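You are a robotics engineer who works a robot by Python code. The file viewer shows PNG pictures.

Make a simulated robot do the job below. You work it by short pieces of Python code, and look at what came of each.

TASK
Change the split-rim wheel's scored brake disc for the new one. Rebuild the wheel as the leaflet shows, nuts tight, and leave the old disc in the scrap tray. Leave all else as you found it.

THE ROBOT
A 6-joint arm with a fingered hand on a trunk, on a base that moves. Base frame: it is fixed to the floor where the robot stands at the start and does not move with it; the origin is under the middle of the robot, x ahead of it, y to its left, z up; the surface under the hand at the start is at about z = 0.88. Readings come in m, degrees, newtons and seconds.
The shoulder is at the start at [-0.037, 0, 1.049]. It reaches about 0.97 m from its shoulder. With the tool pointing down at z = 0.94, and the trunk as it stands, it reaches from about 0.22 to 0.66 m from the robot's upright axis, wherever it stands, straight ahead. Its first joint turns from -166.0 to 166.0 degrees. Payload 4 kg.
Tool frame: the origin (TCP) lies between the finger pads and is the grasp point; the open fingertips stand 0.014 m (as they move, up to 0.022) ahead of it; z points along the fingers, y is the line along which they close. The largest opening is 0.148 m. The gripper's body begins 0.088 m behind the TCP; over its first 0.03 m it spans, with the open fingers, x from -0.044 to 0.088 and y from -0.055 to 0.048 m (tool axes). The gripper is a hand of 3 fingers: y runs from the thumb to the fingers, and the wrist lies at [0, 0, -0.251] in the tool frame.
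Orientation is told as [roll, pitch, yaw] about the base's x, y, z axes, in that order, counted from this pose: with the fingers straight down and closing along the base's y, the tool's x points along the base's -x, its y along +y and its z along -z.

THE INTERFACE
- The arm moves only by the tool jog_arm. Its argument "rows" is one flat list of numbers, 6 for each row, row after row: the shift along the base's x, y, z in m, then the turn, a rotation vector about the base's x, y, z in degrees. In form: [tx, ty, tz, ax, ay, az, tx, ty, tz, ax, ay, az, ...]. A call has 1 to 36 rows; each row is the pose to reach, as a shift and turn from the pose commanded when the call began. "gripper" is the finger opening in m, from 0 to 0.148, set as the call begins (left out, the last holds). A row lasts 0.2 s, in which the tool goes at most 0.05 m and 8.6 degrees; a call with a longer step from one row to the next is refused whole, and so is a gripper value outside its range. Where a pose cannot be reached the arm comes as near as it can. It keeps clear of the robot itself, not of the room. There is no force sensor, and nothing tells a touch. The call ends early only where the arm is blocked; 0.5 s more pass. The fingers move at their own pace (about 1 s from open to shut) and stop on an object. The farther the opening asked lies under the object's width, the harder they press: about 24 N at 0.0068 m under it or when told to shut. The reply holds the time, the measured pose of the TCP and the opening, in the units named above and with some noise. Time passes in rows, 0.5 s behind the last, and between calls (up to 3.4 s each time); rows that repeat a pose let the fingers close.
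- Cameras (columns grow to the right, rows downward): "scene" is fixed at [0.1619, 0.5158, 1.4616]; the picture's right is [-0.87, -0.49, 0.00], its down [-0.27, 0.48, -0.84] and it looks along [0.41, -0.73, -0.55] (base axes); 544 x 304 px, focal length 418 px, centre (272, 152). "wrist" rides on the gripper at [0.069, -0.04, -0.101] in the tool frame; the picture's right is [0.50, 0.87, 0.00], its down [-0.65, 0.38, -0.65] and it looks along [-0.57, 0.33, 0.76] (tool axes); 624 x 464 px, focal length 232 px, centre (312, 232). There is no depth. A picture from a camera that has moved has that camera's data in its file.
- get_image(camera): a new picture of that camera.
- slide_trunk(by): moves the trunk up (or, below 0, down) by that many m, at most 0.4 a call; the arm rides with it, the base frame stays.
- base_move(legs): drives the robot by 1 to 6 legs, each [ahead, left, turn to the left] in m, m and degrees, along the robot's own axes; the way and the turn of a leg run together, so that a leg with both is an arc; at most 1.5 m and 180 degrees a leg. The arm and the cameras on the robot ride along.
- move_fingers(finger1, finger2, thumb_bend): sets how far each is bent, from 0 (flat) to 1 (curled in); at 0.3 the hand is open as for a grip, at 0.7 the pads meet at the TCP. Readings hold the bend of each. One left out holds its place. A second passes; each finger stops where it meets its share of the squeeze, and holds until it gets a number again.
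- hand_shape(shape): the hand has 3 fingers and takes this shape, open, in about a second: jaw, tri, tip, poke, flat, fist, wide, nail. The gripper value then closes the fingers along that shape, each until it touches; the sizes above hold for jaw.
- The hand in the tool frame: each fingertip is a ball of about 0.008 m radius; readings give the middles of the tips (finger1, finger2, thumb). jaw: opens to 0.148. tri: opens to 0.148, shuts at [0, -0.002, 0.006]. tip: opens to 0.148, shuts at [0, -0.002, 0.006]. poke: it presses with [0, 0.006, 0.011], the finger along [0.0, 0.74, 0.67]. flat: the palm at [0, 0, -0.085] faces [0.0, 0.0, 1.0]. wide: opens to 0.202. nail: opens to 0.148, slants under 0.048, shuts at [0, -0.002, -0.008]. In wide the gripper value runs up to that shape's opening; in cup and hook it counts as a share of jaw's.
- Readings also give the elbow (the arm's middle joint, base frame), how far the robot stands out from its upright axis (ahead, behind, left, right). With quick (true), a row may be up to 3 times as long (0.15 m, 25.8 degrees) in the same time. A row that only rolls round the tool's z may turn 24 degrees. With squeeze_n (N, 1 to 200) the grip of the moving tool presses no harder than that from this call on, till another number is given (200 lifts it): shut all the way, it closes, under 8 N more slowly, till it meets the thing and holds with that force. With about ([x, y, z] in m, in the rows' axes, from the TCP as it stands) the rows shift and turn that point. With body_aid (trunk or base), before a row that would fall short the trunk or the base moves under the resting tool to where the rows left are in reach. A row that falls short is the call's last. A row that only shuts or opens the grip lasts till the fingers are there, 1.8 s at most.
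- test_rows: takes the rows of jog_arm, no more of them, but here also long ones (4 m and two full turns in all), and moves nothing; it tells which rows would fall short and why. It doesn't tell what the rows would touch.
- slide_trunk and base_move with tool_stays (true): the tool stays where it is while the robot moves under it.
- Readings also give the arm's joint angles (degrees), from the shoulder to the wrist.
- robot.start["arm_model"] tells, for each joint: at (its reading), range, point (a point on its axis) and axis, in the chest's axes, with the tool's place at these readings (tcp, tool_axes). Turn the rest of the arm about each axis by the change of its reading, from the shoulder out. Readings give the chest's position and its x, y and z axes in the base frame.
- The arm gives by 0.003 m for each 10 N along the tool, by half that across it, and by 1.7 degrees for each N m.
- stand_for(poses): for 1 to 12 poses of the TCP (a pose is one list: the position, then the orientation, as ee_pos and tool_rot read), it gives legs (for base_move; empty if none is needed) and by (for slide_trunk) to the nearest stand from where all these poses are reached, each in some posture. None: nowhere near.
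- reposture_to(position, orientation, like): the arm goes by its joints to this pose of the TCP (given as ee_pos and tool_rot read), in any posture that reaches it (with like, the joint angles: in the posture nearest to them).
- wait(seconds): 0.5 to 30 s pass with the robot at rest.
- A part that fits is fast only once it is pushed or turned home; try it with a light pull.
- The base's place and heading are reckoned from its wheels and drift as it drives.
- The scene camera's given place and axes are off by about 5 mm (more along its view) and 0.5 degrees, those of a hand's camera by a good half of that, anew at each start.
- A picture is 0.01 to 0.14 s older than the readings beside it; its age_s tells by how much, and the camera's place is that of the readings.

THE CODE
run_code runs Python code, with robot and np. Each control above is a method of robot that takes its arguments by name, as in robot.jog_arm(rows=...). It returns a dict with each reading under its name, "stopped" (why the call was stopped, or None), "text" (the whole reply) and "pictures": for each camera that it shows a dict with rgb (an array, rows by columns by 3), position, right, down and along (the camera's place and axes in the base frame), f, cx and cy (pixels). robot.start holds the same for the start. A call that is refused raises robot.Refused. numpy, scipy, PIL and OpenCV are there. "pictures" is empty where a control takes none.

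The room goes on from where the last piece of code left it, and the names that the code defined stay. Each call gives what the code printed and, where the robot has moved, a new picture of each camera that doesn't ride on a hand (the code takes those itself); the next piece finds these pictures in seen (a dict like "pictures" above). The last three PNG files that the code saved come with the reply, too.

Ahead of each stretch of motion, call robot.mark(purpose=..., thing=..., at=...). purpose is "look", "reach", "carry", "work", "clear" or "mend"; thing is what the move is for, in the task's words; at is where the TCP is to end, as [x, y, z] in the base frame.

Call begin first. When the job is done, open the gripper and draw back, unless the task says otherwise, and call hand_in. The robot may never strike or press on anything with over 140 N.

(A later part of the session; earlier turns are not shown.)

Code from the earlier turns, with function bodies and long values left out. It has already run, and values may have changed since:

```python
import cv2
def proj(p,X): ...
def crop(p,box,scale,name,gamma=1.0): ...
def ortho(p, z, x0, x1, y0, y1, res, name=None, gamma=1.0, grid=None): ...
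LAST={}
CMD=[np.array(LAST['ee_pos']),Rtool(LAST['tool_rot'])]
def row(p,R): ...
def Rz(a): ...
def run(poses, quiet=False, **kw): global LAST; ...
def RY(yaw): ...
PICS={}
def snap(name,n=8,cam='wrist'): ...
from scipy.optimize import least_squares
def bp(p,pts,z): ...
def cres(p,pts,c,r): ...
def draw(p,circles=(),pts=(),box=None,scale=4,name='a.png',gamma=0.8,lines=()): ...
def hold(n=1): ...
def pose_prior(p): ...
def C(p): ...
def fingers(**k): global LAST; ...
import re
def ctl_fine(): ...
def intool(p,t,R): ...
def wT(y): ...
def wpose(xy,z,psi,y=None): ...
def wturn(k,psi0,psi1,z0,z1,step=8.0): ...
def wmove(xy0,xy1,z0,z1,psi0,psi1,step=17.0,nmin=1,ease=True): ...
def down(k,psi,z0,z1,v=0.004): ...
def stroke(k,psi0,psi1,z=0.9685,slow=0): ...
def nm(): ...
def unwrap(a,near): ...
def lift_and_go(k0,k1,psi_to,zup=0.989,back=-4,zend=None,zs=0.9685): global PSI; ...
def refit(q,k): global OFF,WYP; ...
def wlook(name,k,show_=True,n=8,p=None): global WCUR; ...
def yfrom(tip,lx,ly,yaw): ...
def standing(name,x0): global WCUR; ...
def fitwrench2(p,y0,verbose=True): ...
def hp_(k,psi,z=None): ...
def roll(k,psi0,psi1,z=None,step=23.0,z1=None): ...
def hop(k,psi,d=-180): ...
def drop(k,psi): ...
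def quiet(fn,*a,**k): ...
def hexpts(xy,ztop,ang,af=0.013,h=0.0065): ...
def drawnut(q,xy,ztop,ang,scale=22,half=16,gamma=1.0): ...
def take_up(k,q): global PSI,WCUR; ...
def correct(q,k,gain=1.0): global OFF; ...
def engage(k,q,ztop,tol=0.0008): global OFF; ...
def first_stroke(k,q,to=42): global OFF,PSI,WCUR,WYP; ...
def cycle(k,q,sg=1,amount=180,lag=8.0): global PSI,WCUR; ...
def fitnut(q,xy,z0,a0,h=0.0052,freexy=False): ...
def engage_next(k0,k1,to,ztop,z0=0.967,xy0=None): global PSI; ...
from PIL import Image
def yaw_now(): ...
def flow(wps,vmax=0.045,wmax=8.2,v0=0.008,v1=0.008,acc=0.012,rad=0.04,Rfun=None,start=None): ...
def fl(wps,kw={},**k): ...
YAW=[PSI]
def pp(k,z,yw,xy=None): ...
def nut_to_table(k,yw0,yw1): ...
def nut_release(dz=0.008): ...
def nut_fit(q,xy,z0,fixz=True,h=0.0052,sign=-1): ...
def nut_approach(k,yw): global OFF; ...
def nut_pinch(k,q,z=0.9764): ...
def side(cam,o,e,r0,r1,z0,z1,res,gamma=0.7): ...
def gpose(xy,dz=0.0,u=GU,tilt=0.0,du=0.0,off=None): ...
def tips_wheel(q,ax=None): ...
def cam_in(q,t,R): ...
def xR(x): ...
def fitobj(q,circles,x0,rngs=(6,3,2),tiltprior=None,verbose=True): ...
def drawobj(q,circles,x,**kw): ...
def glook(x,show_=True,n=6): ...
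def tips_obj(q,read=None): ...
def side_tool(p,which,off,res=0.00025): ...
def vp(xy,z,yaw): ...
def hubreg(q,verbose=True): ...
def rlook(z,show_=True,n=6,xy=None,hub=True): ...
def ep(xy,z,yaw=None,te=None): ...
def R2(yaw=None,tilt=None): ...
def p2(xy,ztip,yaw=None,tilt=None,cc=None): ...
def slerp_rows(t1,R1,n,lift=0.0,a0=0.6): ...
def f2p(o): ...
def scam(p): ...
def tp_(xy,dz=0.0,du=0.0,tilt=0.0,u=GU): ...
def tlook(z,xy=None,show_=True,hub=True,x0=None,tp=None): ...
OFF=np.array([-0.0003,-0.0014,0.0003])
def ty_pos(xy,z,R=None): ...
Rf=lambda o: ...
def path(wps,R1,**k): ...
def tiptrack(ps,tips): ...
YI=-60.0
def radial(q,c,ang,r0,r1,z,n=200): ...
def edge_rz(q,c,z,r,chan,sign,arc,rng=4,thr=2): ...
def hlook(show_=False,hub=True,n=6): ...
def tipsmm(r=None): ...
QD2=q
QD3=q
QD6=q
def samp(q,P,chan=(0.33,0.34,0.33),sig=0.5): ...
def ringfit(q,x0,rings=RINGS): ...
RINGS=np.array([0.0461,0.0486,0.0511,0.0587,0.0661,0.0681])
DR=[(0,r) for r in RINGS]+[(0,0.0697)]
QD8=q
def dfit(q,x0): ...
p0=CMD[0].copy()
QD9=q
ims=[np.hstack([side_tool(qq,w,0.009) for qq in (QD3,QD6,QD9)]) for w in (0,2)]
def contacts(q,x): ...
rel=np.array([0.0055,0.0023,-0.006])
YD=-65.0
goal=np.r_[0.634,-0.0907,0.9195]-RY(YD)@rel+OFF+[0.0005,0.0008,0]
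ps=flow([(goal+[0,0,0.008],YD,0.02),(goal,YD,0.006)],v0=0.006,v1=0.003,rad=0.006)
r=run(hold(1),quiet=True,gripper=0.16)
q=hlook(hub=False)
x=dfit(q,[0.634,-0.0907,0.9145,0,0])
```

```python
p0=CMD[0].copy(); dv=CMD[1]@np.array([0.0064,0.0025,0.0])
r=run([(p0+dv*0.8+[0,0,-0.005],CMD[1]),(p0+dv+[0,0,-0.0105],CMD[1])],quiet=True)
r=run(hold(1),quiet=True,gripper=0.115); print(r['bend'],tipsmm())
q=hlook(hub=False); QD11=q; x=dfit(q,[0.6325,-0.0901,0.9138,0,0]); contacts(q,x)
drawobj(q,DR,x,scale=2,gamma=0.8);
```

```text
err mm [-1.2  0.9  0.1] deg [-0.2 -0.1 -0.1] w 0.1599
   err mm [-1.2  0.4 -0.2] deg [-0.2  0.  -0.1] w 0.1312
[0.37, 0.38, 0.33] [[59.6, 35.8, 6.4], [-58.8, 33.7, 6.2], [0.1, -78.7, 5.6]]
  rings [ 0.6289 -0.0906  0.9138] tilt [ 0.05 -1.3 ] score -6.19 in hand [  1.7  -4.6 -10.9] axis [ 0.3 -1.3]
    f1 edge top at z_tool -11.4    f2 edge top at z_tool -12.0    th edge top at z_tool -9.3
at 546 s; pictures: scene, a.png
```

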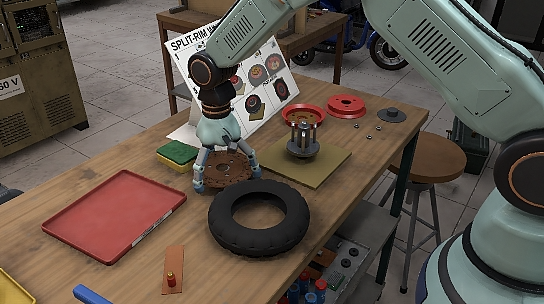

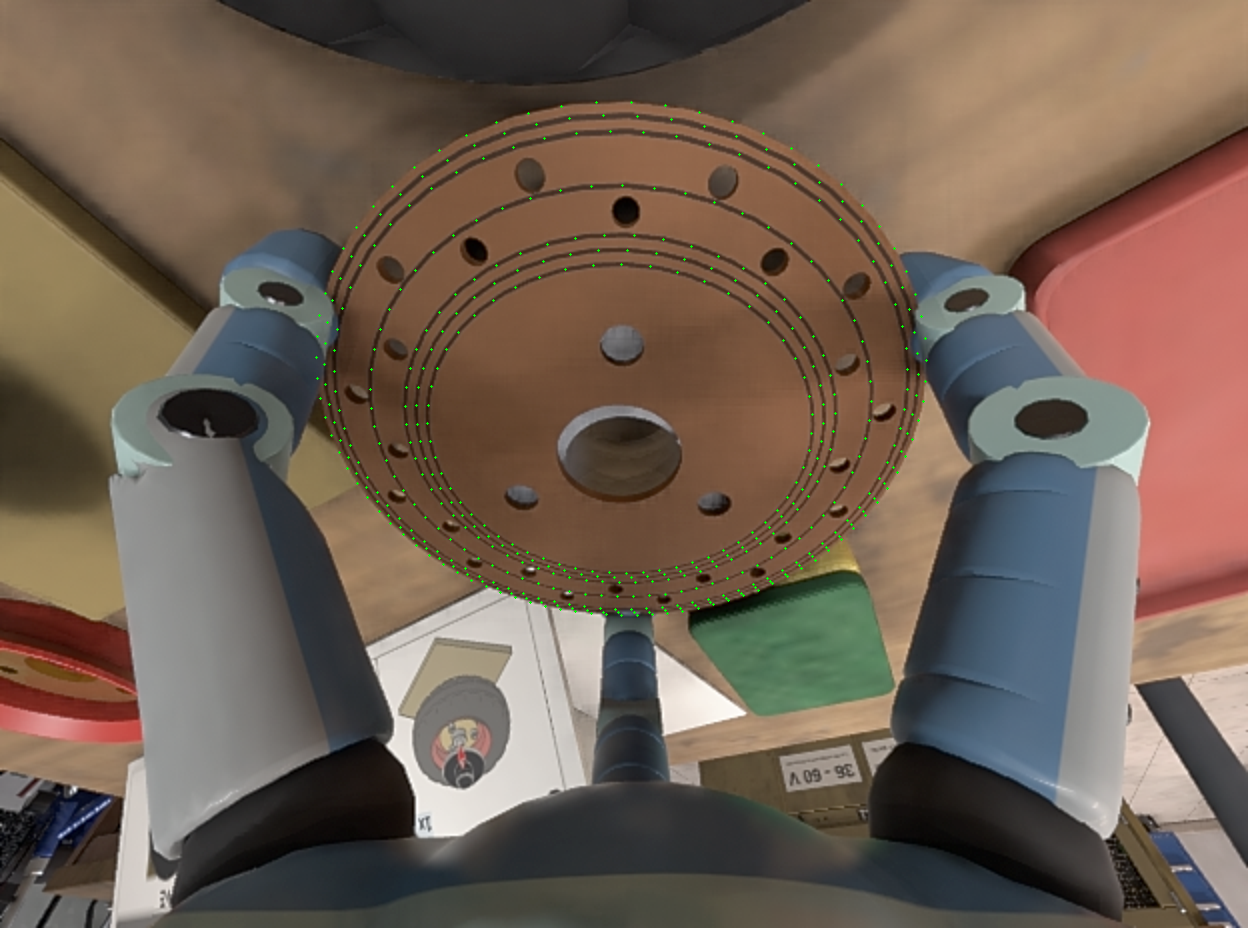

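```python
p0=CMD[0].copy(); SCXY=np.array([0.751,0.095])
robot.mark(purpose='carry',thing='scored brake disc',at=[0.751,0.095,0.897])
ps=flow([(p0+[0,0,0.045],YD,0.025),(np.r_[SCXY,0.945]+OFF,YI),(np.r_[SCXY,0.908]+OFF,YI,0.02),(np.r_[SCXY,0.897]+OFF,YI,0.006)],v0=0.006,v1=0.003,rad=0.02,acc=0.01)
tx=robot.test_rows(rows=[float(v) for p,R in ps for v in row(p,R)])['text']; print(len(ps),tx)
assert tx.startswith('every')
r=run(ps,quiet=True); YAW[0]=YI; print(r['bend'],tipsmm())
q=hlook(hub=False); QD12=q; x=ringfit(q,np.r_[q['tcp']+q['R']@[0.0017,-0.0046,-0.0109],0,-1.3],RINGS); contacts(q,x); print('cmd-prior',np.round((CMD[0]-q['tcp'])*1000,1))
drawobj(q,DR,x,scale=2,gamma=0.8);
```

```text
13 every row is in reach
fingertips at the last pose, as now bent (base frame): [[0.75, 0.163, 0.891], [0.809, 0.06, 0.891], [0.682, 0.054, 0.892]]
   err mm [-2.2  0.4 11.6] deg [-1.2  1.4 -0. ] w 0.115
[0.39, 0.39, 0.39] [[56.2, 32.9, 6.0], [-57.2, 32.7, 5.7], [0.0, -65.0, 5.3]]
  rings [0.7445 0.0923 0.9201] tilt [ 0.47 -0.71] score -0.36 in hand [  1.2  -4.6 -10.9] axis [-0.3 -2.5]
    f1 edge top at z_tool -12.6    f2 edge top at z_tool -12.1    th edge top at z_tool -7.8
cmd-prior [  1.8   0.3 -11.8]
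at 549 s; pictures: scene, a.png
```

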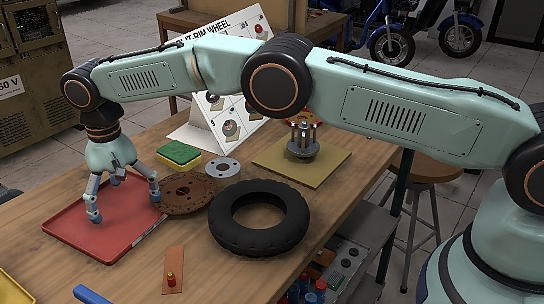

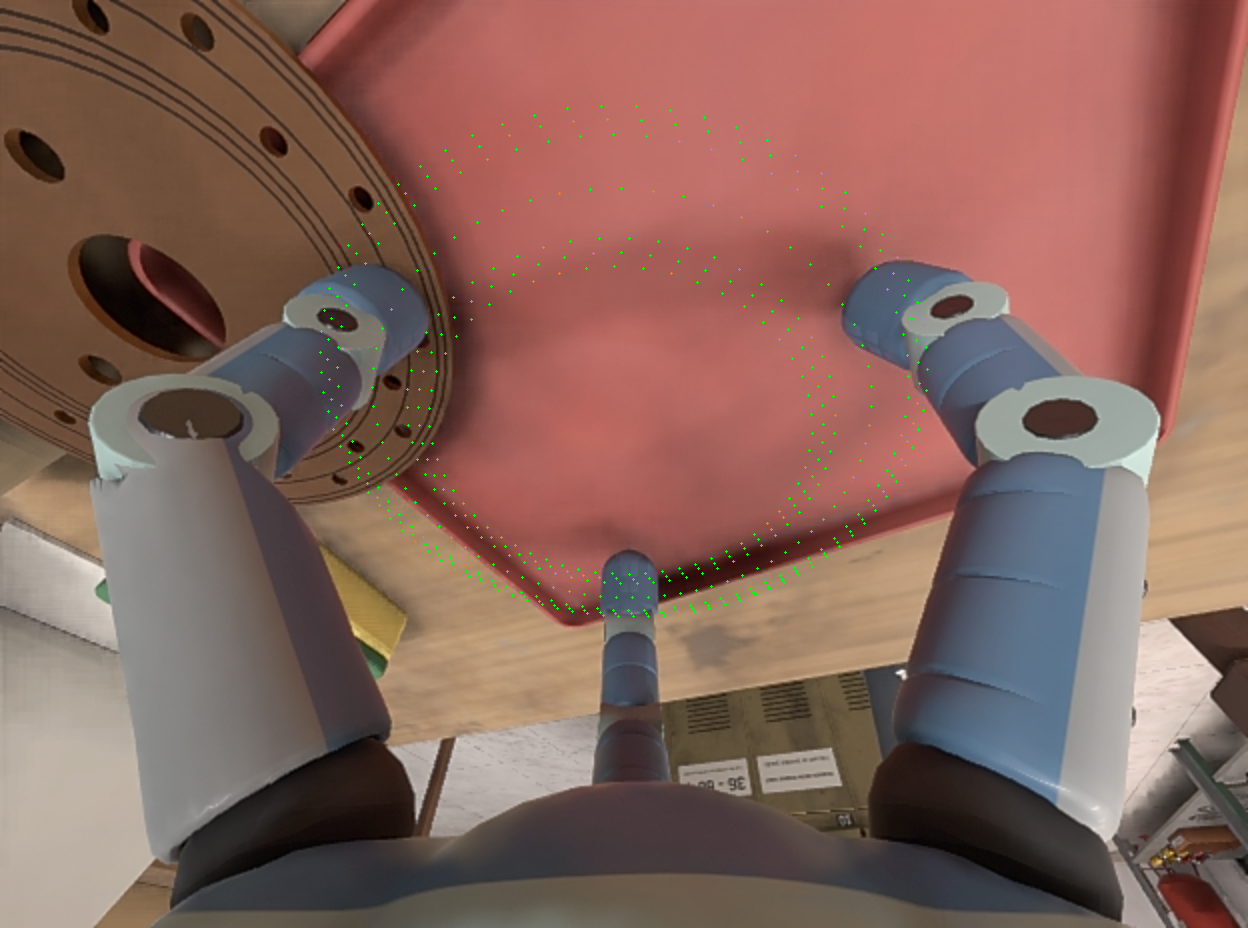

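```python
p0=CMD[0].copy(); QD12_read=LAST
robot.mark(purpose='mend',thing='scored brake disc',at=[0.685,0.04,0.96])
goal=np.r_[0.69,0.045,0.965]+OFF
ps=flow([(p0+[0,0,0.06],YI,0.025),(goal,-40)],v0=0.01,v1=0.006,rad=0.02)
r=run(ps,quiet=True); YAW[0]=-40
q=hlook(hub=False); QD13=q
a=snap('s_drop2',10,'scene'); sc=scam(a)
crop(a,(110,135,260,235),8,'b.png',0.7)
draw(q,scale=2,name='a.png');
```

```text
err mm [-0.5  2.3 -1.6] deg [ 0.  -0.4  0. ] w 0.1153
at 551 s; pictures: scene, b.png, a.png
```

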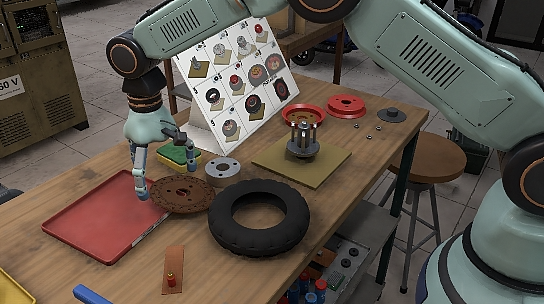

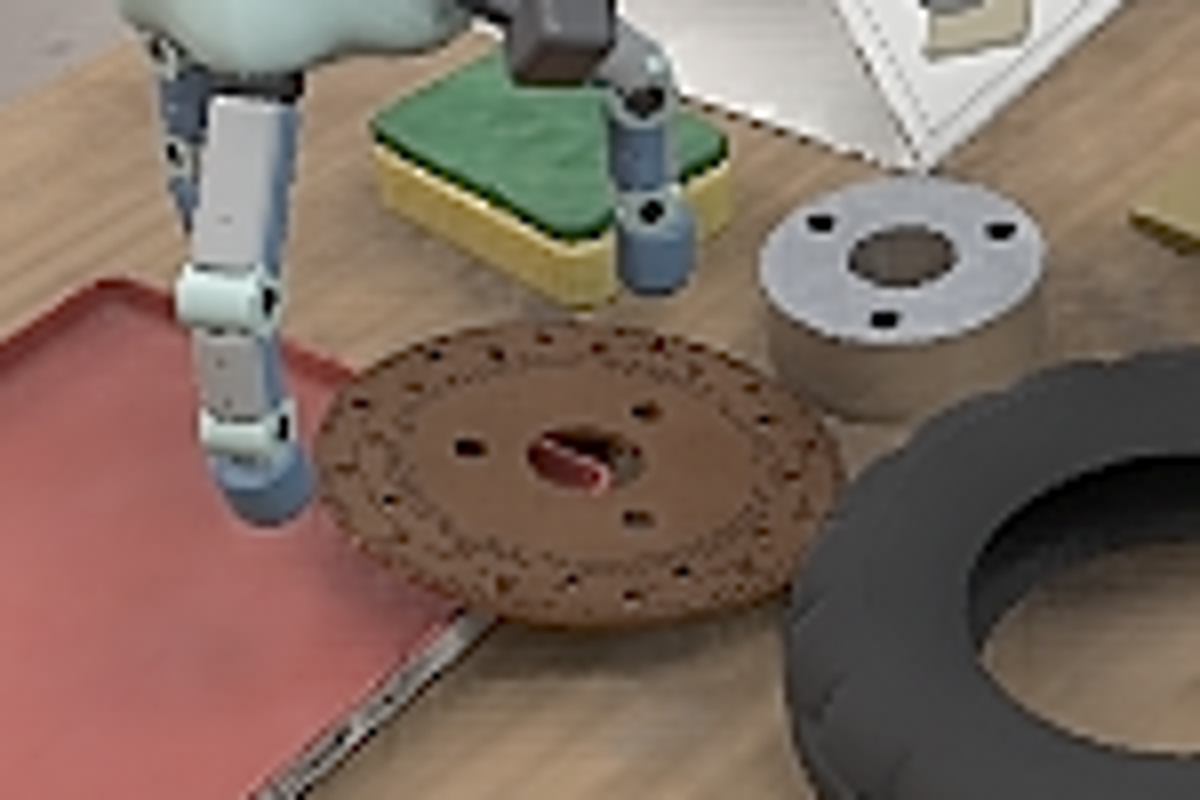

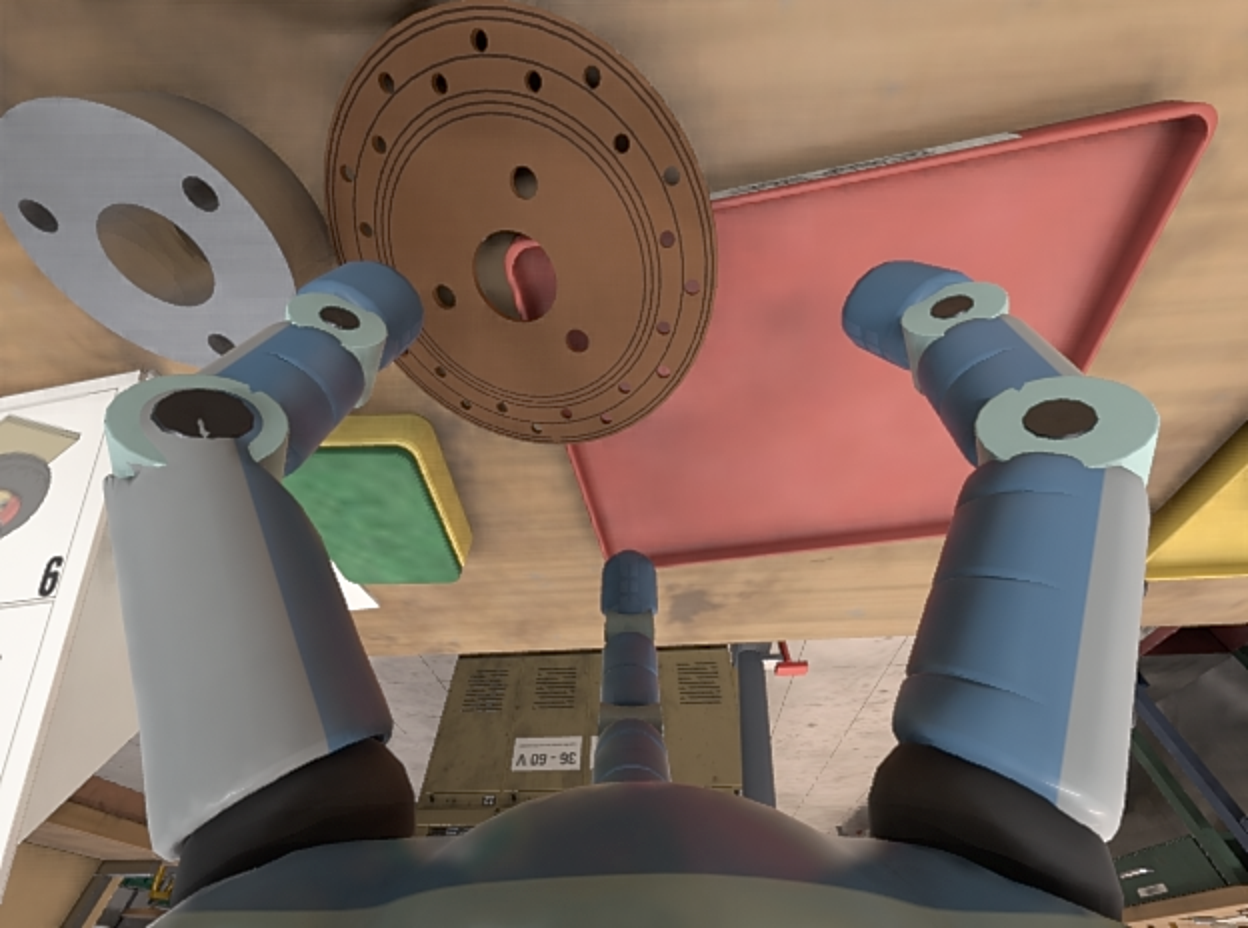

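```python
from scipy.optimize import minimize
def initdisc(q,pix,z0,r=0.0697):
    pix=np.array(pix,float)/2
    def f(y): return cres(cam_in(q,y[:3],xR(y)),pix,(0,0,0),r)
    c=bp(q,pix,z0)[0].mean(0)
    s=least_squares(f,np.r_[c,0,0],x_scale=[1e-3]*3+[1,1]); return s.x
x0=initdisc(q,[(490,1),(600,38),(680,130),(717,250),(690,360),(560,443),(450,405),(326,170),(355,60),(420,10)],0.897); print(x0)
x=ringfit(q,x0,RINGS); XD=x
drawobj(q,DR,x,box=(130,0,400,240),scale=4,gamma=0.8)
ortho(q,0.893,0.56,0.76,-0.10,0.12,0.00025,'b.png',0.7,0.02)
ys=np.arange(0.17,0.04,-0.0001); zs=np.arange(0.90,0.875,-0.0001); Z,Y=np.meshgrid(zs,ys,indexing='ij')
uv=proj(q,np.stack([0.6545-0.03*(Y-0.1),Y,Z],-1)).astype(np.float32)
Image.fromarray(cv2.remap(q['rgb'],uv[...,0]-0.5,uv[...,1]-0.5,cv2.INTER_LANCZOS4)).save('c.png')
```

```text
[ 0.66214118  0.00911501  0.89652173 12.06663944 -5.26888009]
  rings [0.6625 0.0095 0.898 ] tilt [10.68 -6.12] score -5.60 in hand [ -2.2 -45.4  65.8] axis [ -2.5 -11.8]
at 551 s; pictures: a.png, b.png, c.png
```

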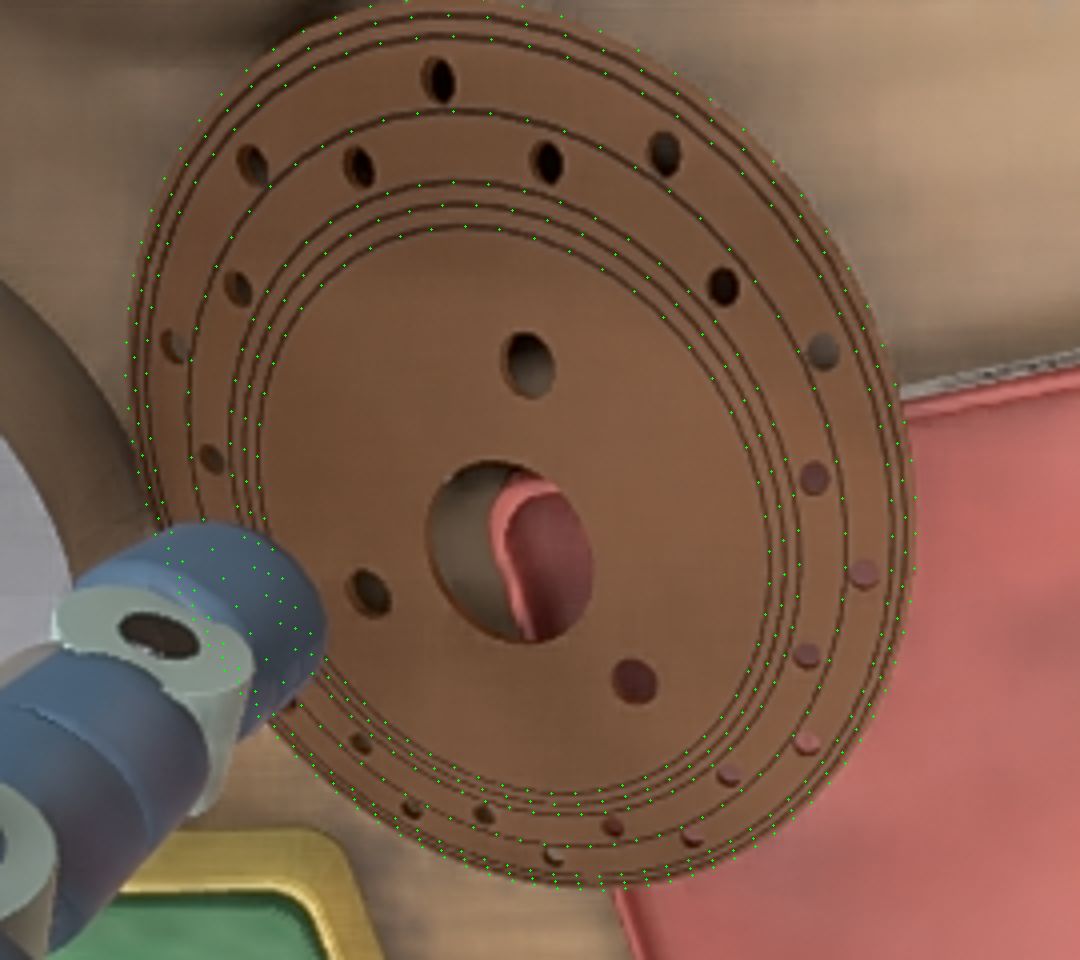

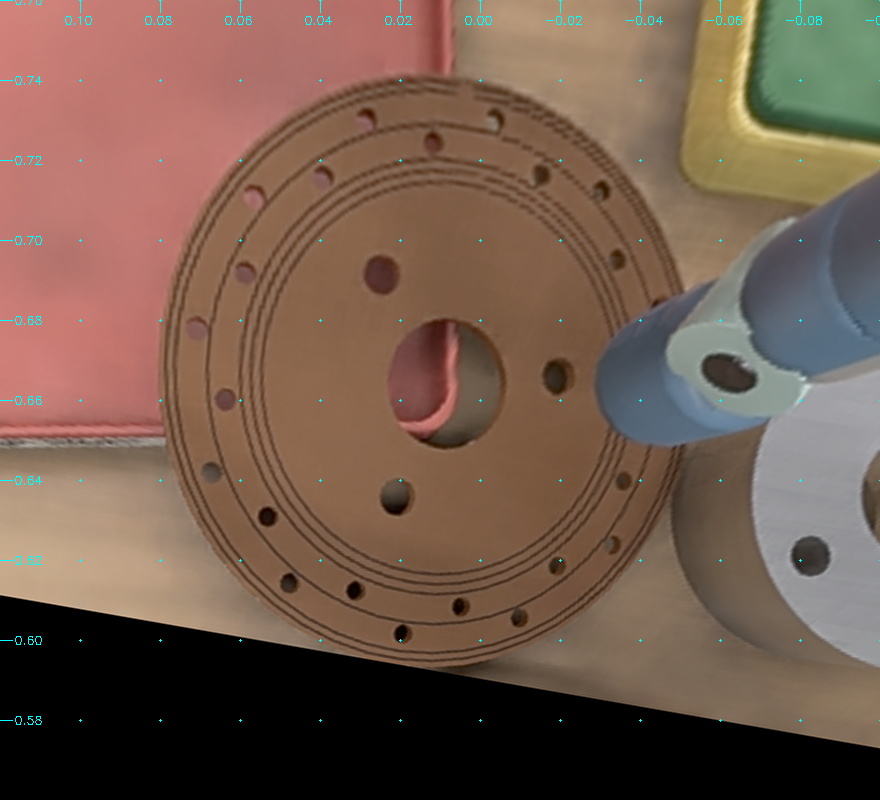

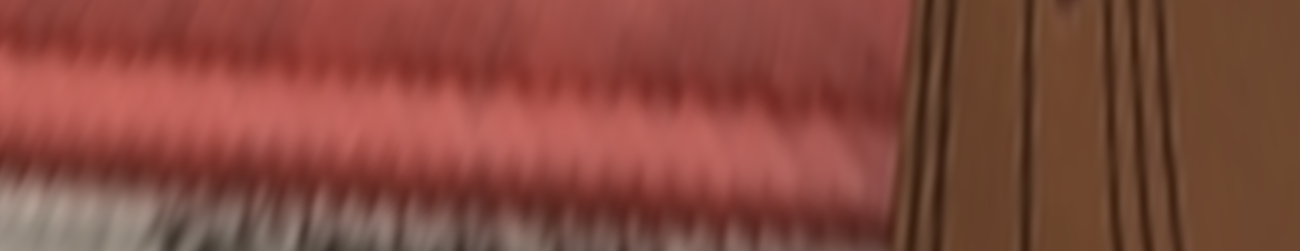

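```python
N0=np.array([0.80,0.405,0.912]); cand=[]
for k,p in PICS.items():
    if p['rgb'].shape[1]!=624: continue
    d=N0-p['position']; t=d@p['along']
    if t<=0: continue
    uv=proj(p,N0)
    if 0<uv[0]<624 and 0<uv[1]<464 and np.linalg.norm(d)<0.45: cand.append((k,round(float(np.linalg.norm(d)),3),np.round(uv).tolist(),np.round(p['position'],3).tolist()))
for c in cand: print(c)
```

```text
('w26', 0.262, [144.0, 4.0], [0.754, 0.516, 1.145])
('w27', 0.243, [122.0, 29.0], [0.748, 0.52, 1.119])
('w28', 0.224, [97.0, 33.0], [0.747, 0.522, 1.095])
('w29', 0.222, [95.0, 32.0], [0.747, 0.521, 1.094])
('w30', 0.275, [150.0, 33.0], [0.747, 0.521, 1.156])
('w31', 0.387, [95.0, 39.0], [0.619, 0.271, 1.226])
('w141', 0.418, [271.0, 314.0], [0.454, 0.287, 1.115])
('w142', 0.406, [269.0, 331.0], [0.455, 0.293, 1.094])
('w143', 0.405, [269.0, 332.0], [0.455, 0.293, 1.094])
at 551 s; pictures: none, as the robot has not moved
```

```python
def cr(k,w=90,s=4):
    p=PICS[k]; uv=proj(p,N0); b=(int(uv[0]-w),int(uv[1]-w*0.75),int(uv[0]+w),int(uv[1]+w*0.75))
    return np.array(Image.fromarray((255*(p['rgb']/255.)**0.8).astype(np.uint8)).crop(b).resize((640,480),Image.BICUBIC))
Image.fromarray(np.vstack([np.hstack([cr('w28',110),cr('w31',70)]),np.hstack([cr('w141',60),cr('w142',60)])])).save('a.png')
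print([k for k in PICS if not k.startswith('w')])
```

```text
['s8', 's11', 's32', 's37', 's45', 'sx', 's_ty', 's_sp', 's_d', 's_lab', 's_drop', 's_drop2']
at 551 s; pictures: a.png
```

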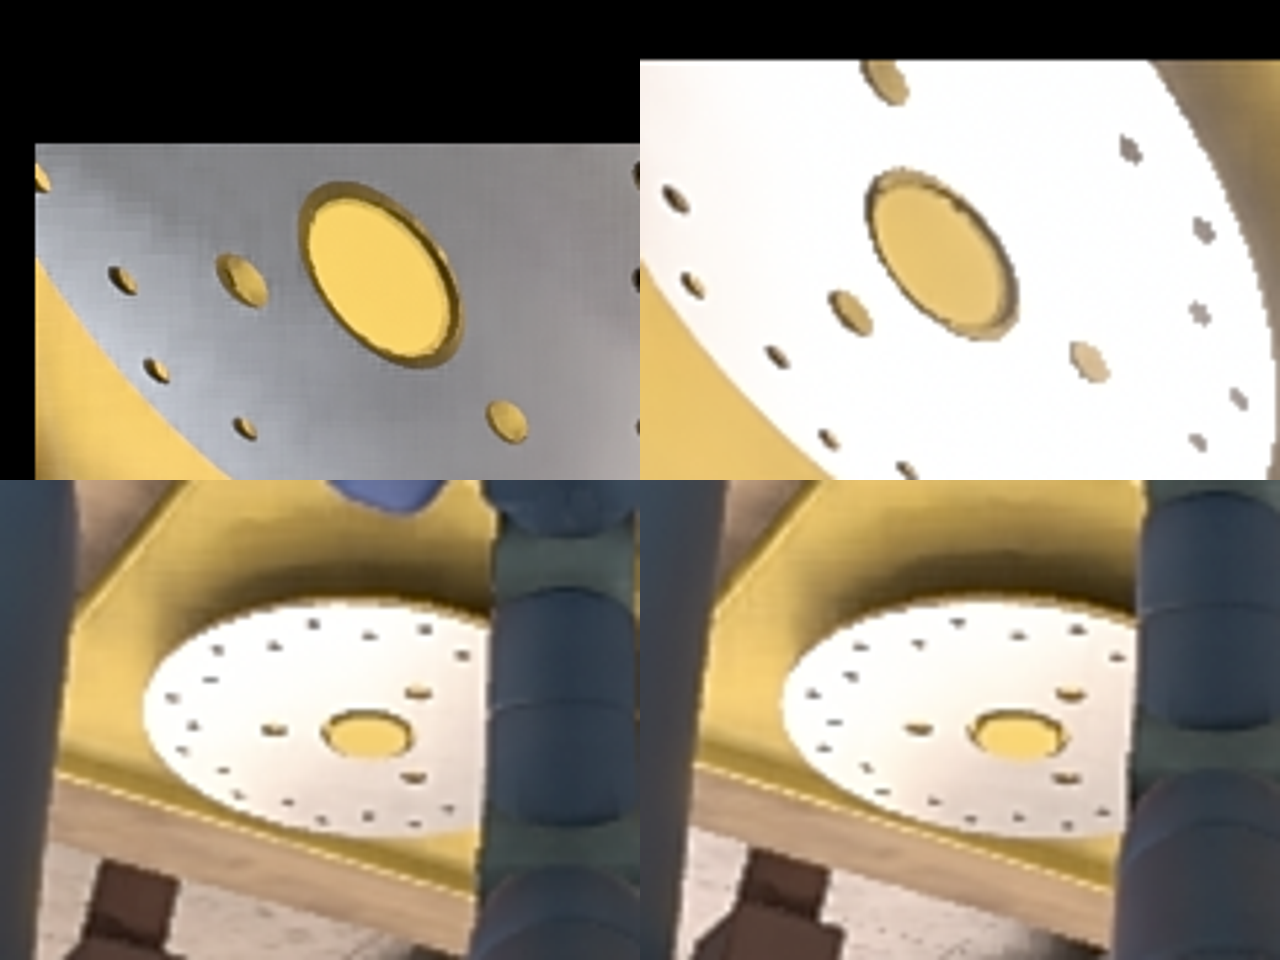

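```python
UD=68.0
def ring_pose(x,h,depth,up=0.0,u=UD):
    Rt=xR(x); e=np.array([np.cos(np.radians(u)),np.sin(np.radians(u)),0])
    return x[:3]+Rt@(h*e+[0,0,0.006-depth+up]),Rt@RY(u-90)
t1,R1=ring_pose(XD,0.054,0.007,0.019)
ps=path([(t1+OFF-R1[:,2]*0.018,0.95,0.025),(t1+OFF,1,0.012)],R1,v0=0.008,v1=0.005,rad=0.012)
print(len(ps),robot.test_rows(rows=[float(v) for p,R in ps for v in row(p,R)])['text'])
robot.mark(purpose='mend',thing='scored brake disc',at=[float(v) for v in ring_pose(XD,0.054,0.007)[0]])
r=run(ps,quiet=True,gripper=0.076); print(r['bend'],tipsmm())
q=hlook(hub=False); QD14=q; x=ringfit(q,XD,RINGS)
def tips_in(q,x):
    for n_,tip in zip(('f1','f2','th'),LAST['fingertips']):
        w=xR(x).T@(q['tcp']+q['R']@np.array(tip)-x[:3]); print('   ',n_,'r %.4f ang %.1f z %.4f'%(np.hypot(*w[:2]),np.degrees(np.arctan2(w[1],w[0])),w[2]))
tips_in(q,x); print('cmd-prior',np.round((CMD[0]-q['tcp'])*1000,1))
drawobj(q,DR+[(0,0.0156)],x,scale=2,gamma=0.8);
```

```text
6 every row is in reach
fingertips at the last pose, as now bent (base frame): [[0.639, 0.107, 0.927], [0.745, 0.064, 0.93], [0.656, -0.005, 0.907]]
   err mm [-1.5  1.4 -0.3] deg [-0.4  0.  -0. ] w 0.0745
[0.5, 0.5, 0.5] [[38.0, 22.5, 5.8], [-38.7, 22.4, 6.2], [0.0, -45.0, 6.2]]
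  rings [0.6637 0.0091 0.8979] tilt [ 9.07 -4.68] score -1.74 in hand [ -2.1 -52.7  18.8] axis [-0.8  1.7]
    f1 r 0.0849 ang 96.3 z 0.0146
    f2 r 0.0831 ang 42.0 z 0.0153
    th r 0.0076 ang 85.4 z 0.0128
cmd-prior [ 0.9 -0.6  0.3]
at 552 s; pictures: scene, a.png
```

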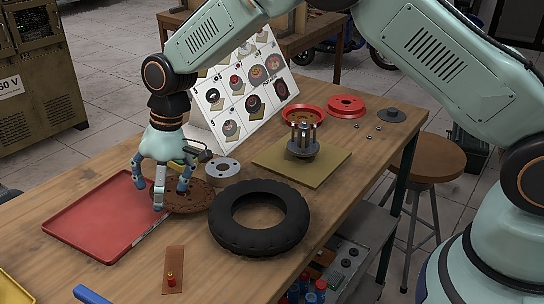

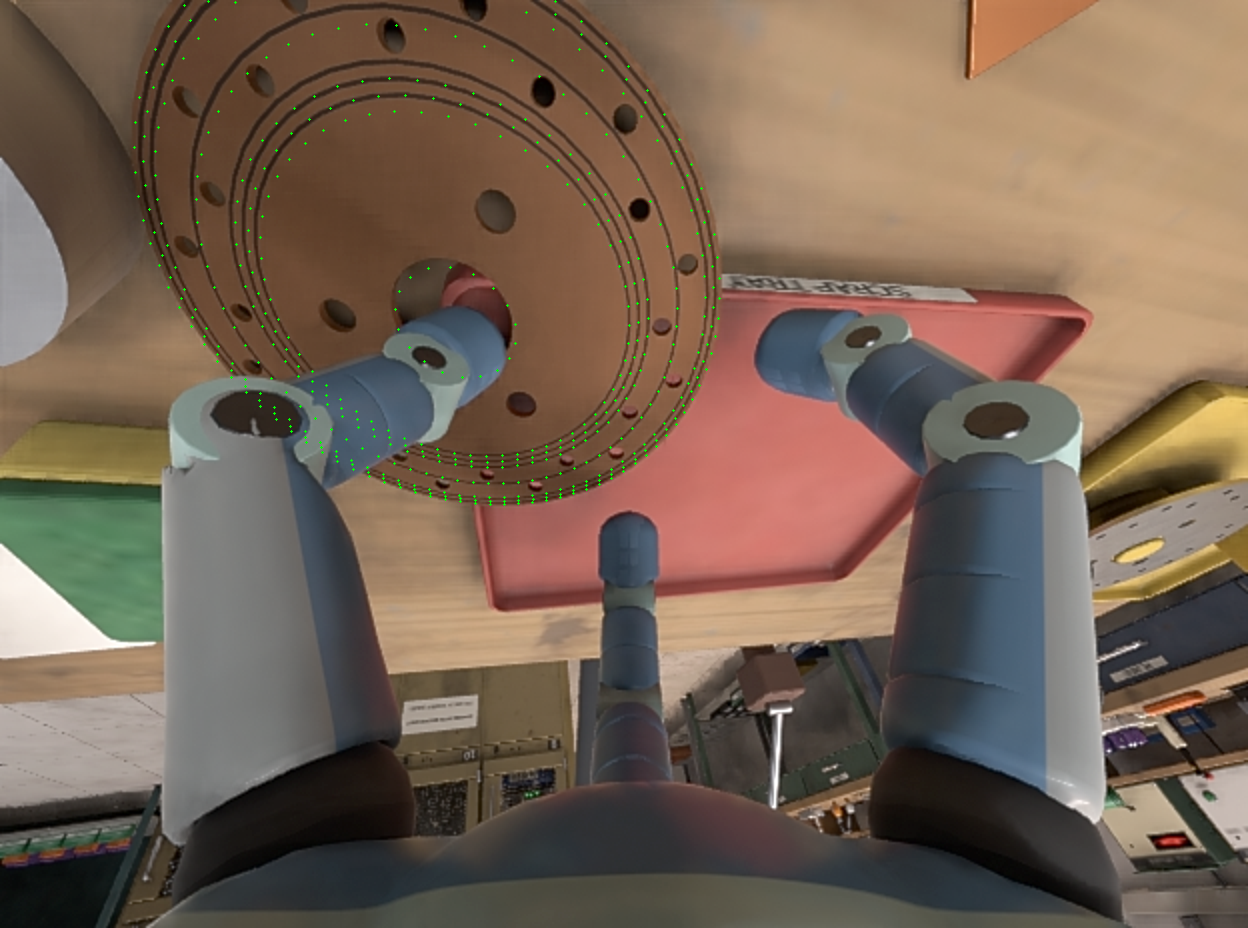

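```python
def ringfit2(q,x0,n=10,seed=0):
    rs=np.random.RandomState(seed); best=None
    import io,contextlib
    for i in range(n):
        xx=np.array(x0,float)+(rs.randn(5)*[0.0012,0.0012,0.0012,1.2,1.2] if i else 0)
        b=io.StringIO()
        with contextlib.redirect_stdout(b): x=ringfit(q,xx,RINGS)
        s=float(re.search(r'score (\S+)',b.getvalue()).group(1))
        if best is None or s<best[0]: best=(s,x,b.getvalue())
        if s<-5.5: break
    print(best[2],end=''); return best[1]
x=ringfit2(q,XD,20); tips_in(q,x); XD2=x
drawobj(q,DR+[(0,0.0156)],x,box=(50,0,450,280),scale=3,gamma=0.8);
```

```text
rings [0.6613 0.0084 0.8986] tilt [10.71 -6.16] score -5.65 in hand [ -0.1 -54.1  17.7] axis [-0.  -0.4]
    f1 r 0.0856 ang 94.4 z 0.0113
    f2 r 0.0857 ang 41.2 z 0.0110
    th r 0.0092 ang 68.6 z 0.0114
at 552 s; pictures: a.png
```

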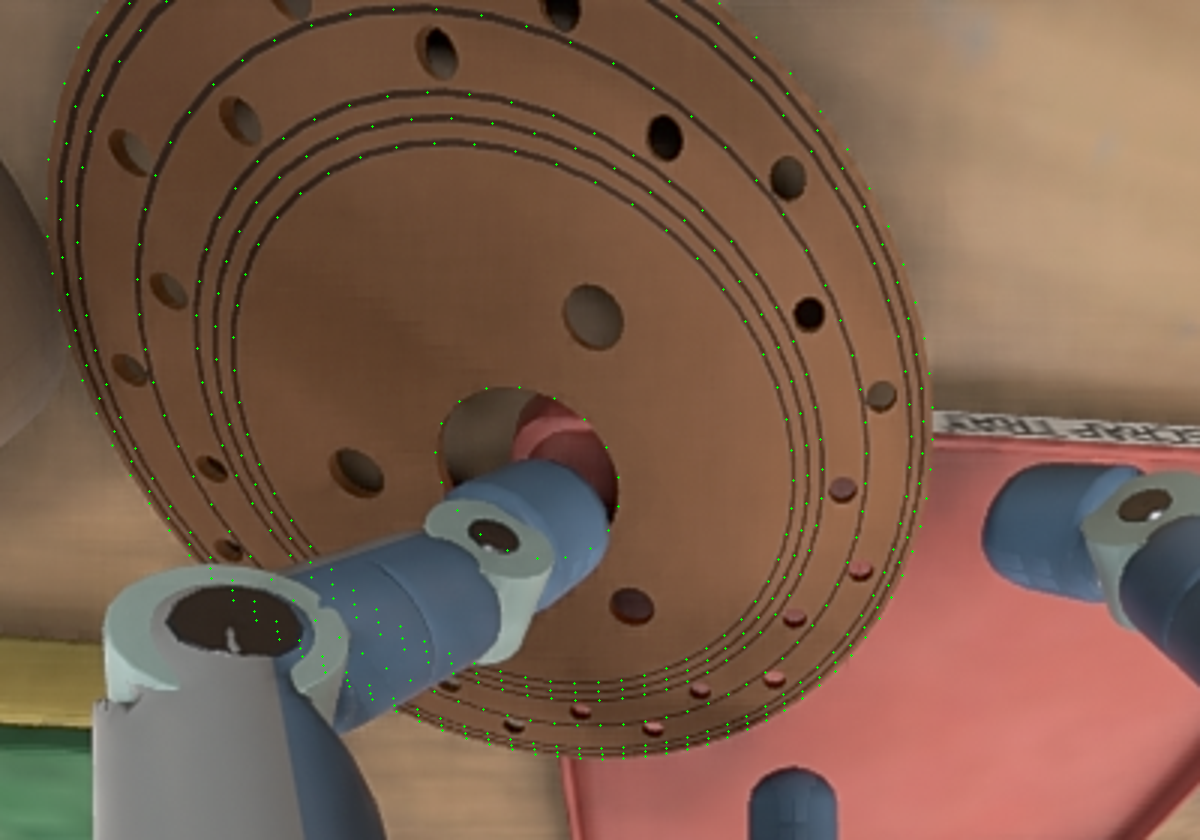

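```python
p0=CMD[0].copy(); R=CMD[1]
r=run([(p0+R@[0,-0.002,0.006],R),(p0+R@[0,-0.0018,0.013],R),(p0+R@[0,-0.0005,0.0184],R)],quiet=True)
q=hlook(hub=False); x=ringfit2(q,XD2,8); tips_in(q,x); print('cmd-prior',np.round((CMD[0]-q['tcp'])*1000,1))
drawobj(q,DR+[(0,0.0156)],x,box=(50,0,500,300),scale=2.6,gamma=0.8);
```

```text
err mm [-0.9  0.9  0.8] deg [-0.2 -0.3 -0.1] w 0.0745
  rings [0.6609 0.0087 0.8985] tilt [10.7  -6.17] score -5.59 in hand [  0.2 -53.8  -0.2] axis [-0.3 -0.1]
    f1 r 0.0857 ang 94.5 z -0.0065
    f2 r 0.0867 ang 40.4 z -0.0055
    th r 0.0100 ang 69.6 z -0.0057
cmd-prior [ 1.  -0.7 -0.4]
at 553 s; pictures: scene, a.png
```

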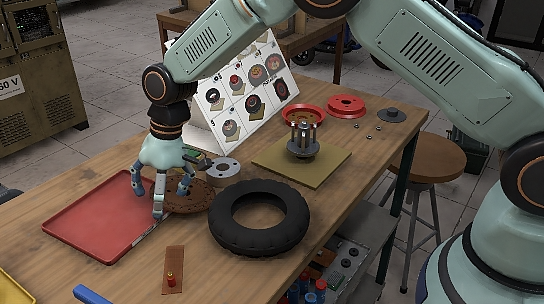

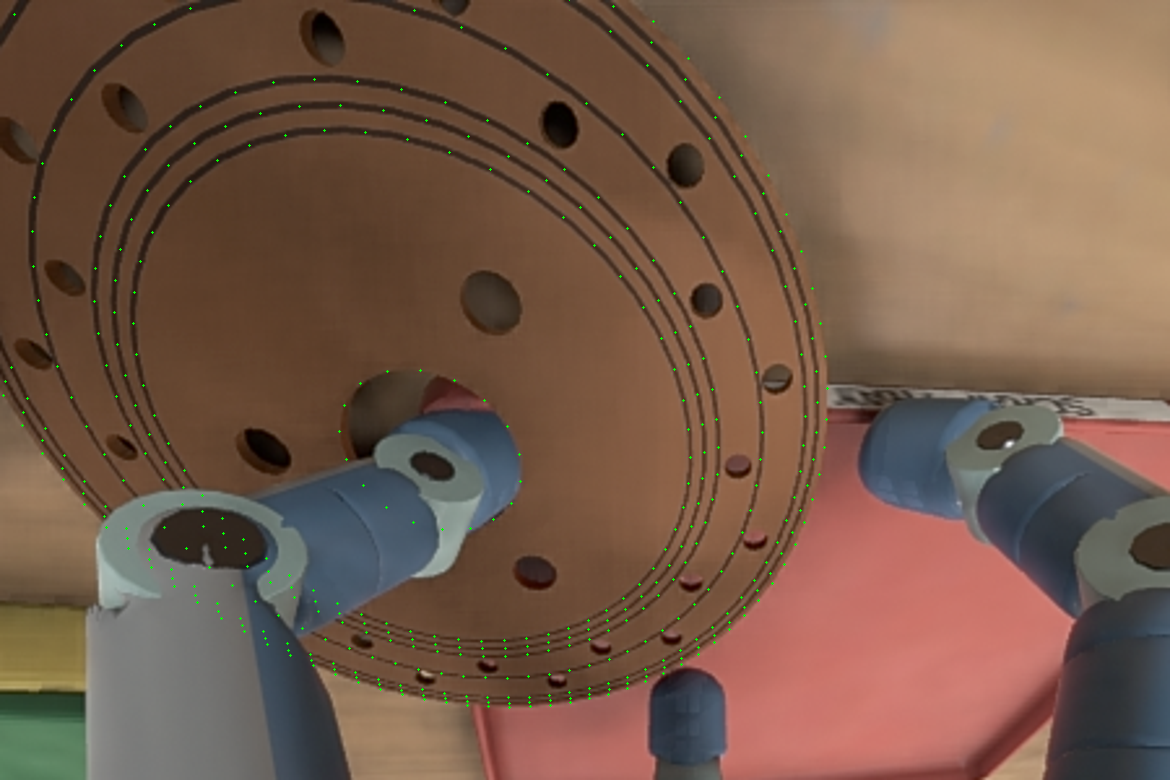

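```python
r=fingers(finger1=0.66,finger2=0.66,thumb_bend=0.62)
q=hlook(hub=False); x=ringfit2(q,x,8); tips_in(q,x)
rel=q['R'].T@(x[:3]-q['tcp'])
R1=RY(-15); t1=np.r_[x[:2]+[0.012,0.012],0.917]-R1@rel+OFF
r=run(slerp_rows(t1,R1,4,lift=0.004),quiet=True); YAW[0]=-15; print(r['bend'])
q=hlook(hub=False); x=ringfit2(q,np.r_[q['tcp']+q['R']@rel,0,0],12); tips_in(q,x)
drawobj(q,DR+[(0,0.0156)],x,scale=2,gamma=0.8);
```

```text
fingers None [0.55, 0.56, 0.58] [[28.7, 17.8, 9.9], [-26.9, 16.3, 9.0], [-0.6, -35.7, 8.0]] [0.6807, 0.0573, 0.9095]
  rings [0.6633 0.0123 0.9002] tilt [13.32 -5.69] score -2.30 in hand [ -0.7 -48.9  -1.4] axis [-1.6 -2.3]
    f1 r 0.0723 ang 91.8 z -0.0148
    f2 r 0.0700 ang 45.8 z -0.0123
    th r 0.0128 ang 67.3 z -0.0099
   err mm [-0.5  0.7  0.1] deg [ 0.1 -0.3  0.1] w 0.0347
[0.59, 0.58, 0.59]
  rings [0.6726 0.0257 0.9158] tilt [-0.58  1.55] score -0.63 in hand [  1.8 -47.5  -0.2] axis [-1.6  1.2]
    f1 r 0.0637 ang 95.1 z -0.0097
    f2 r 0.0670 ang 50.3 z -0.0061
    th r 0.0162 ang 69.8 z -0.0082
at 556 s; pictures: scene, a.png
```

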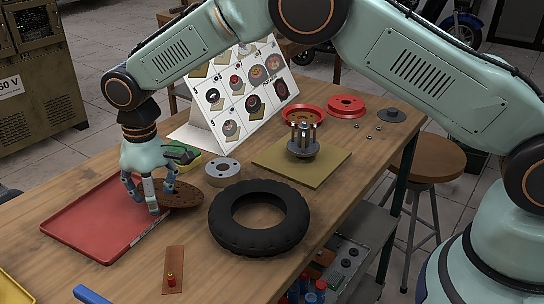

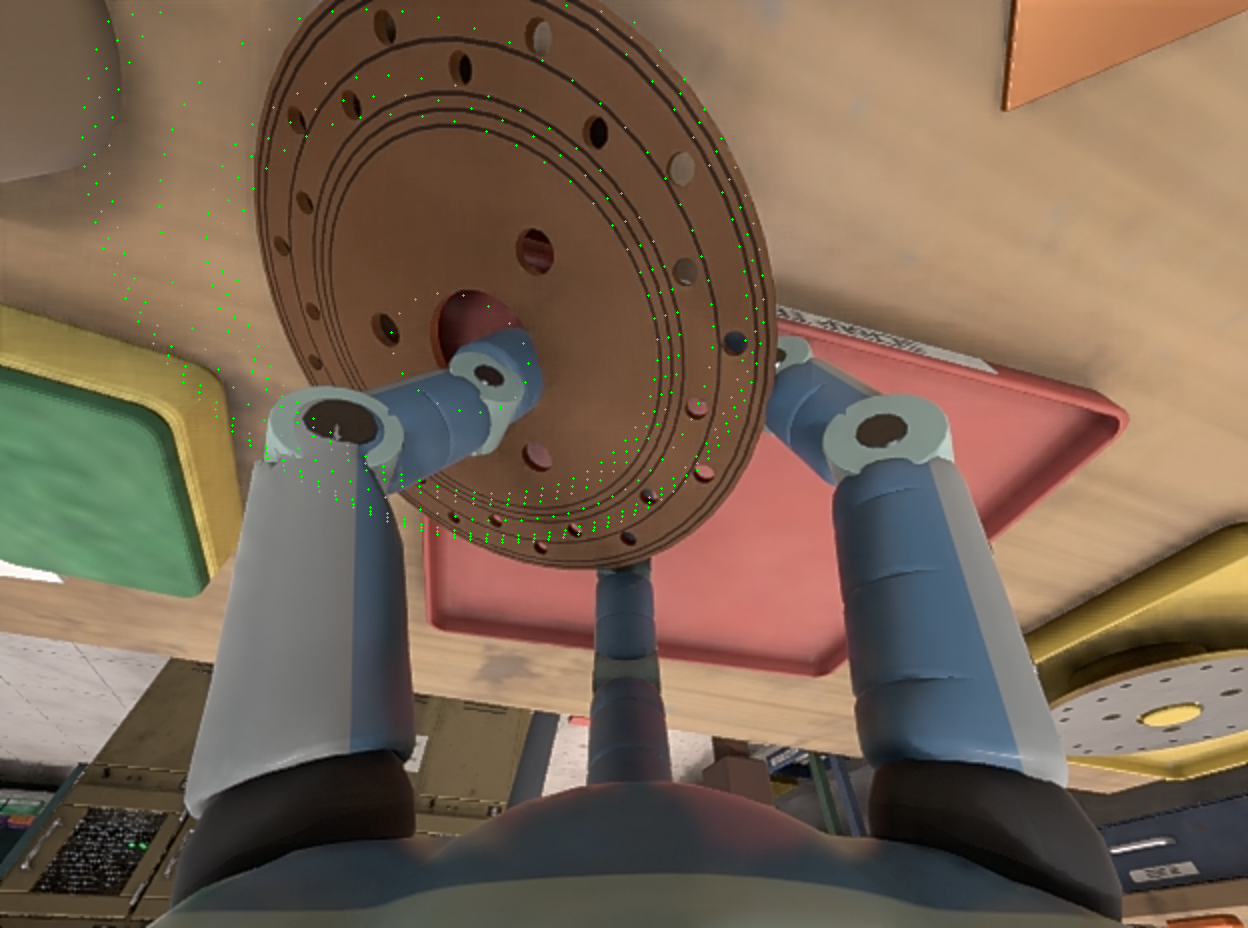

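```python
QD15=q
x0=initdisc(q,[(320,1),(275,70),(254,160),(268,280),(305,380),(500,550),(600,568),(700,525),(760,420),(777,310),(740,150),(625,1)],0.905); print(x0)
x=ringfit2(q,x0,20); tips_in(q,x); XD3=x
th=np.radians(np.arange(360)); E=x[:3]+(xR(x)@np.stack([0.0697*np.cos(th),0.0697*np.sin(th),0*th-0.003])).T; print('lowest',E[E[:,2].argmin()])
qq=C(PICS[list(PICS.keys())[-2]]); qq['tcp'],qq['R']=pose_prior(PICS[list(PICS.keys())[-2]])
drawobj(q,DR+[(0,0.0156)],x,scale=2,gamma=0.8);
draw(qq,scale=2,name='b.png');
print(np.round(ctl_fine()*1000,1))
```

```text
[ 0.67208335  0.02893588  0.90838754 22.11340571 -4.51425116]
  rings [0.674  0.0292 0.9096] tilt [22.22 -2.99] score -5.81 in hand [  1.3 -43.8   6. ] axis [ -3.  -21.5]
    f1 r 0.0545 ang 98.6 z -0.0259
    f2 r 0.0594 ang 46.9 z -0.0217
    th r 0.0104 ang 69.3 z -0.0067
lowest [ 0.66515357 -0.0334212   0.88029526]
[[666.6  88.4 905.8]
 [715.2  76.4 907.8]
 [678.4  39.8 907.8]]
at 556 s; pictures: scene, a.png, b.png
```

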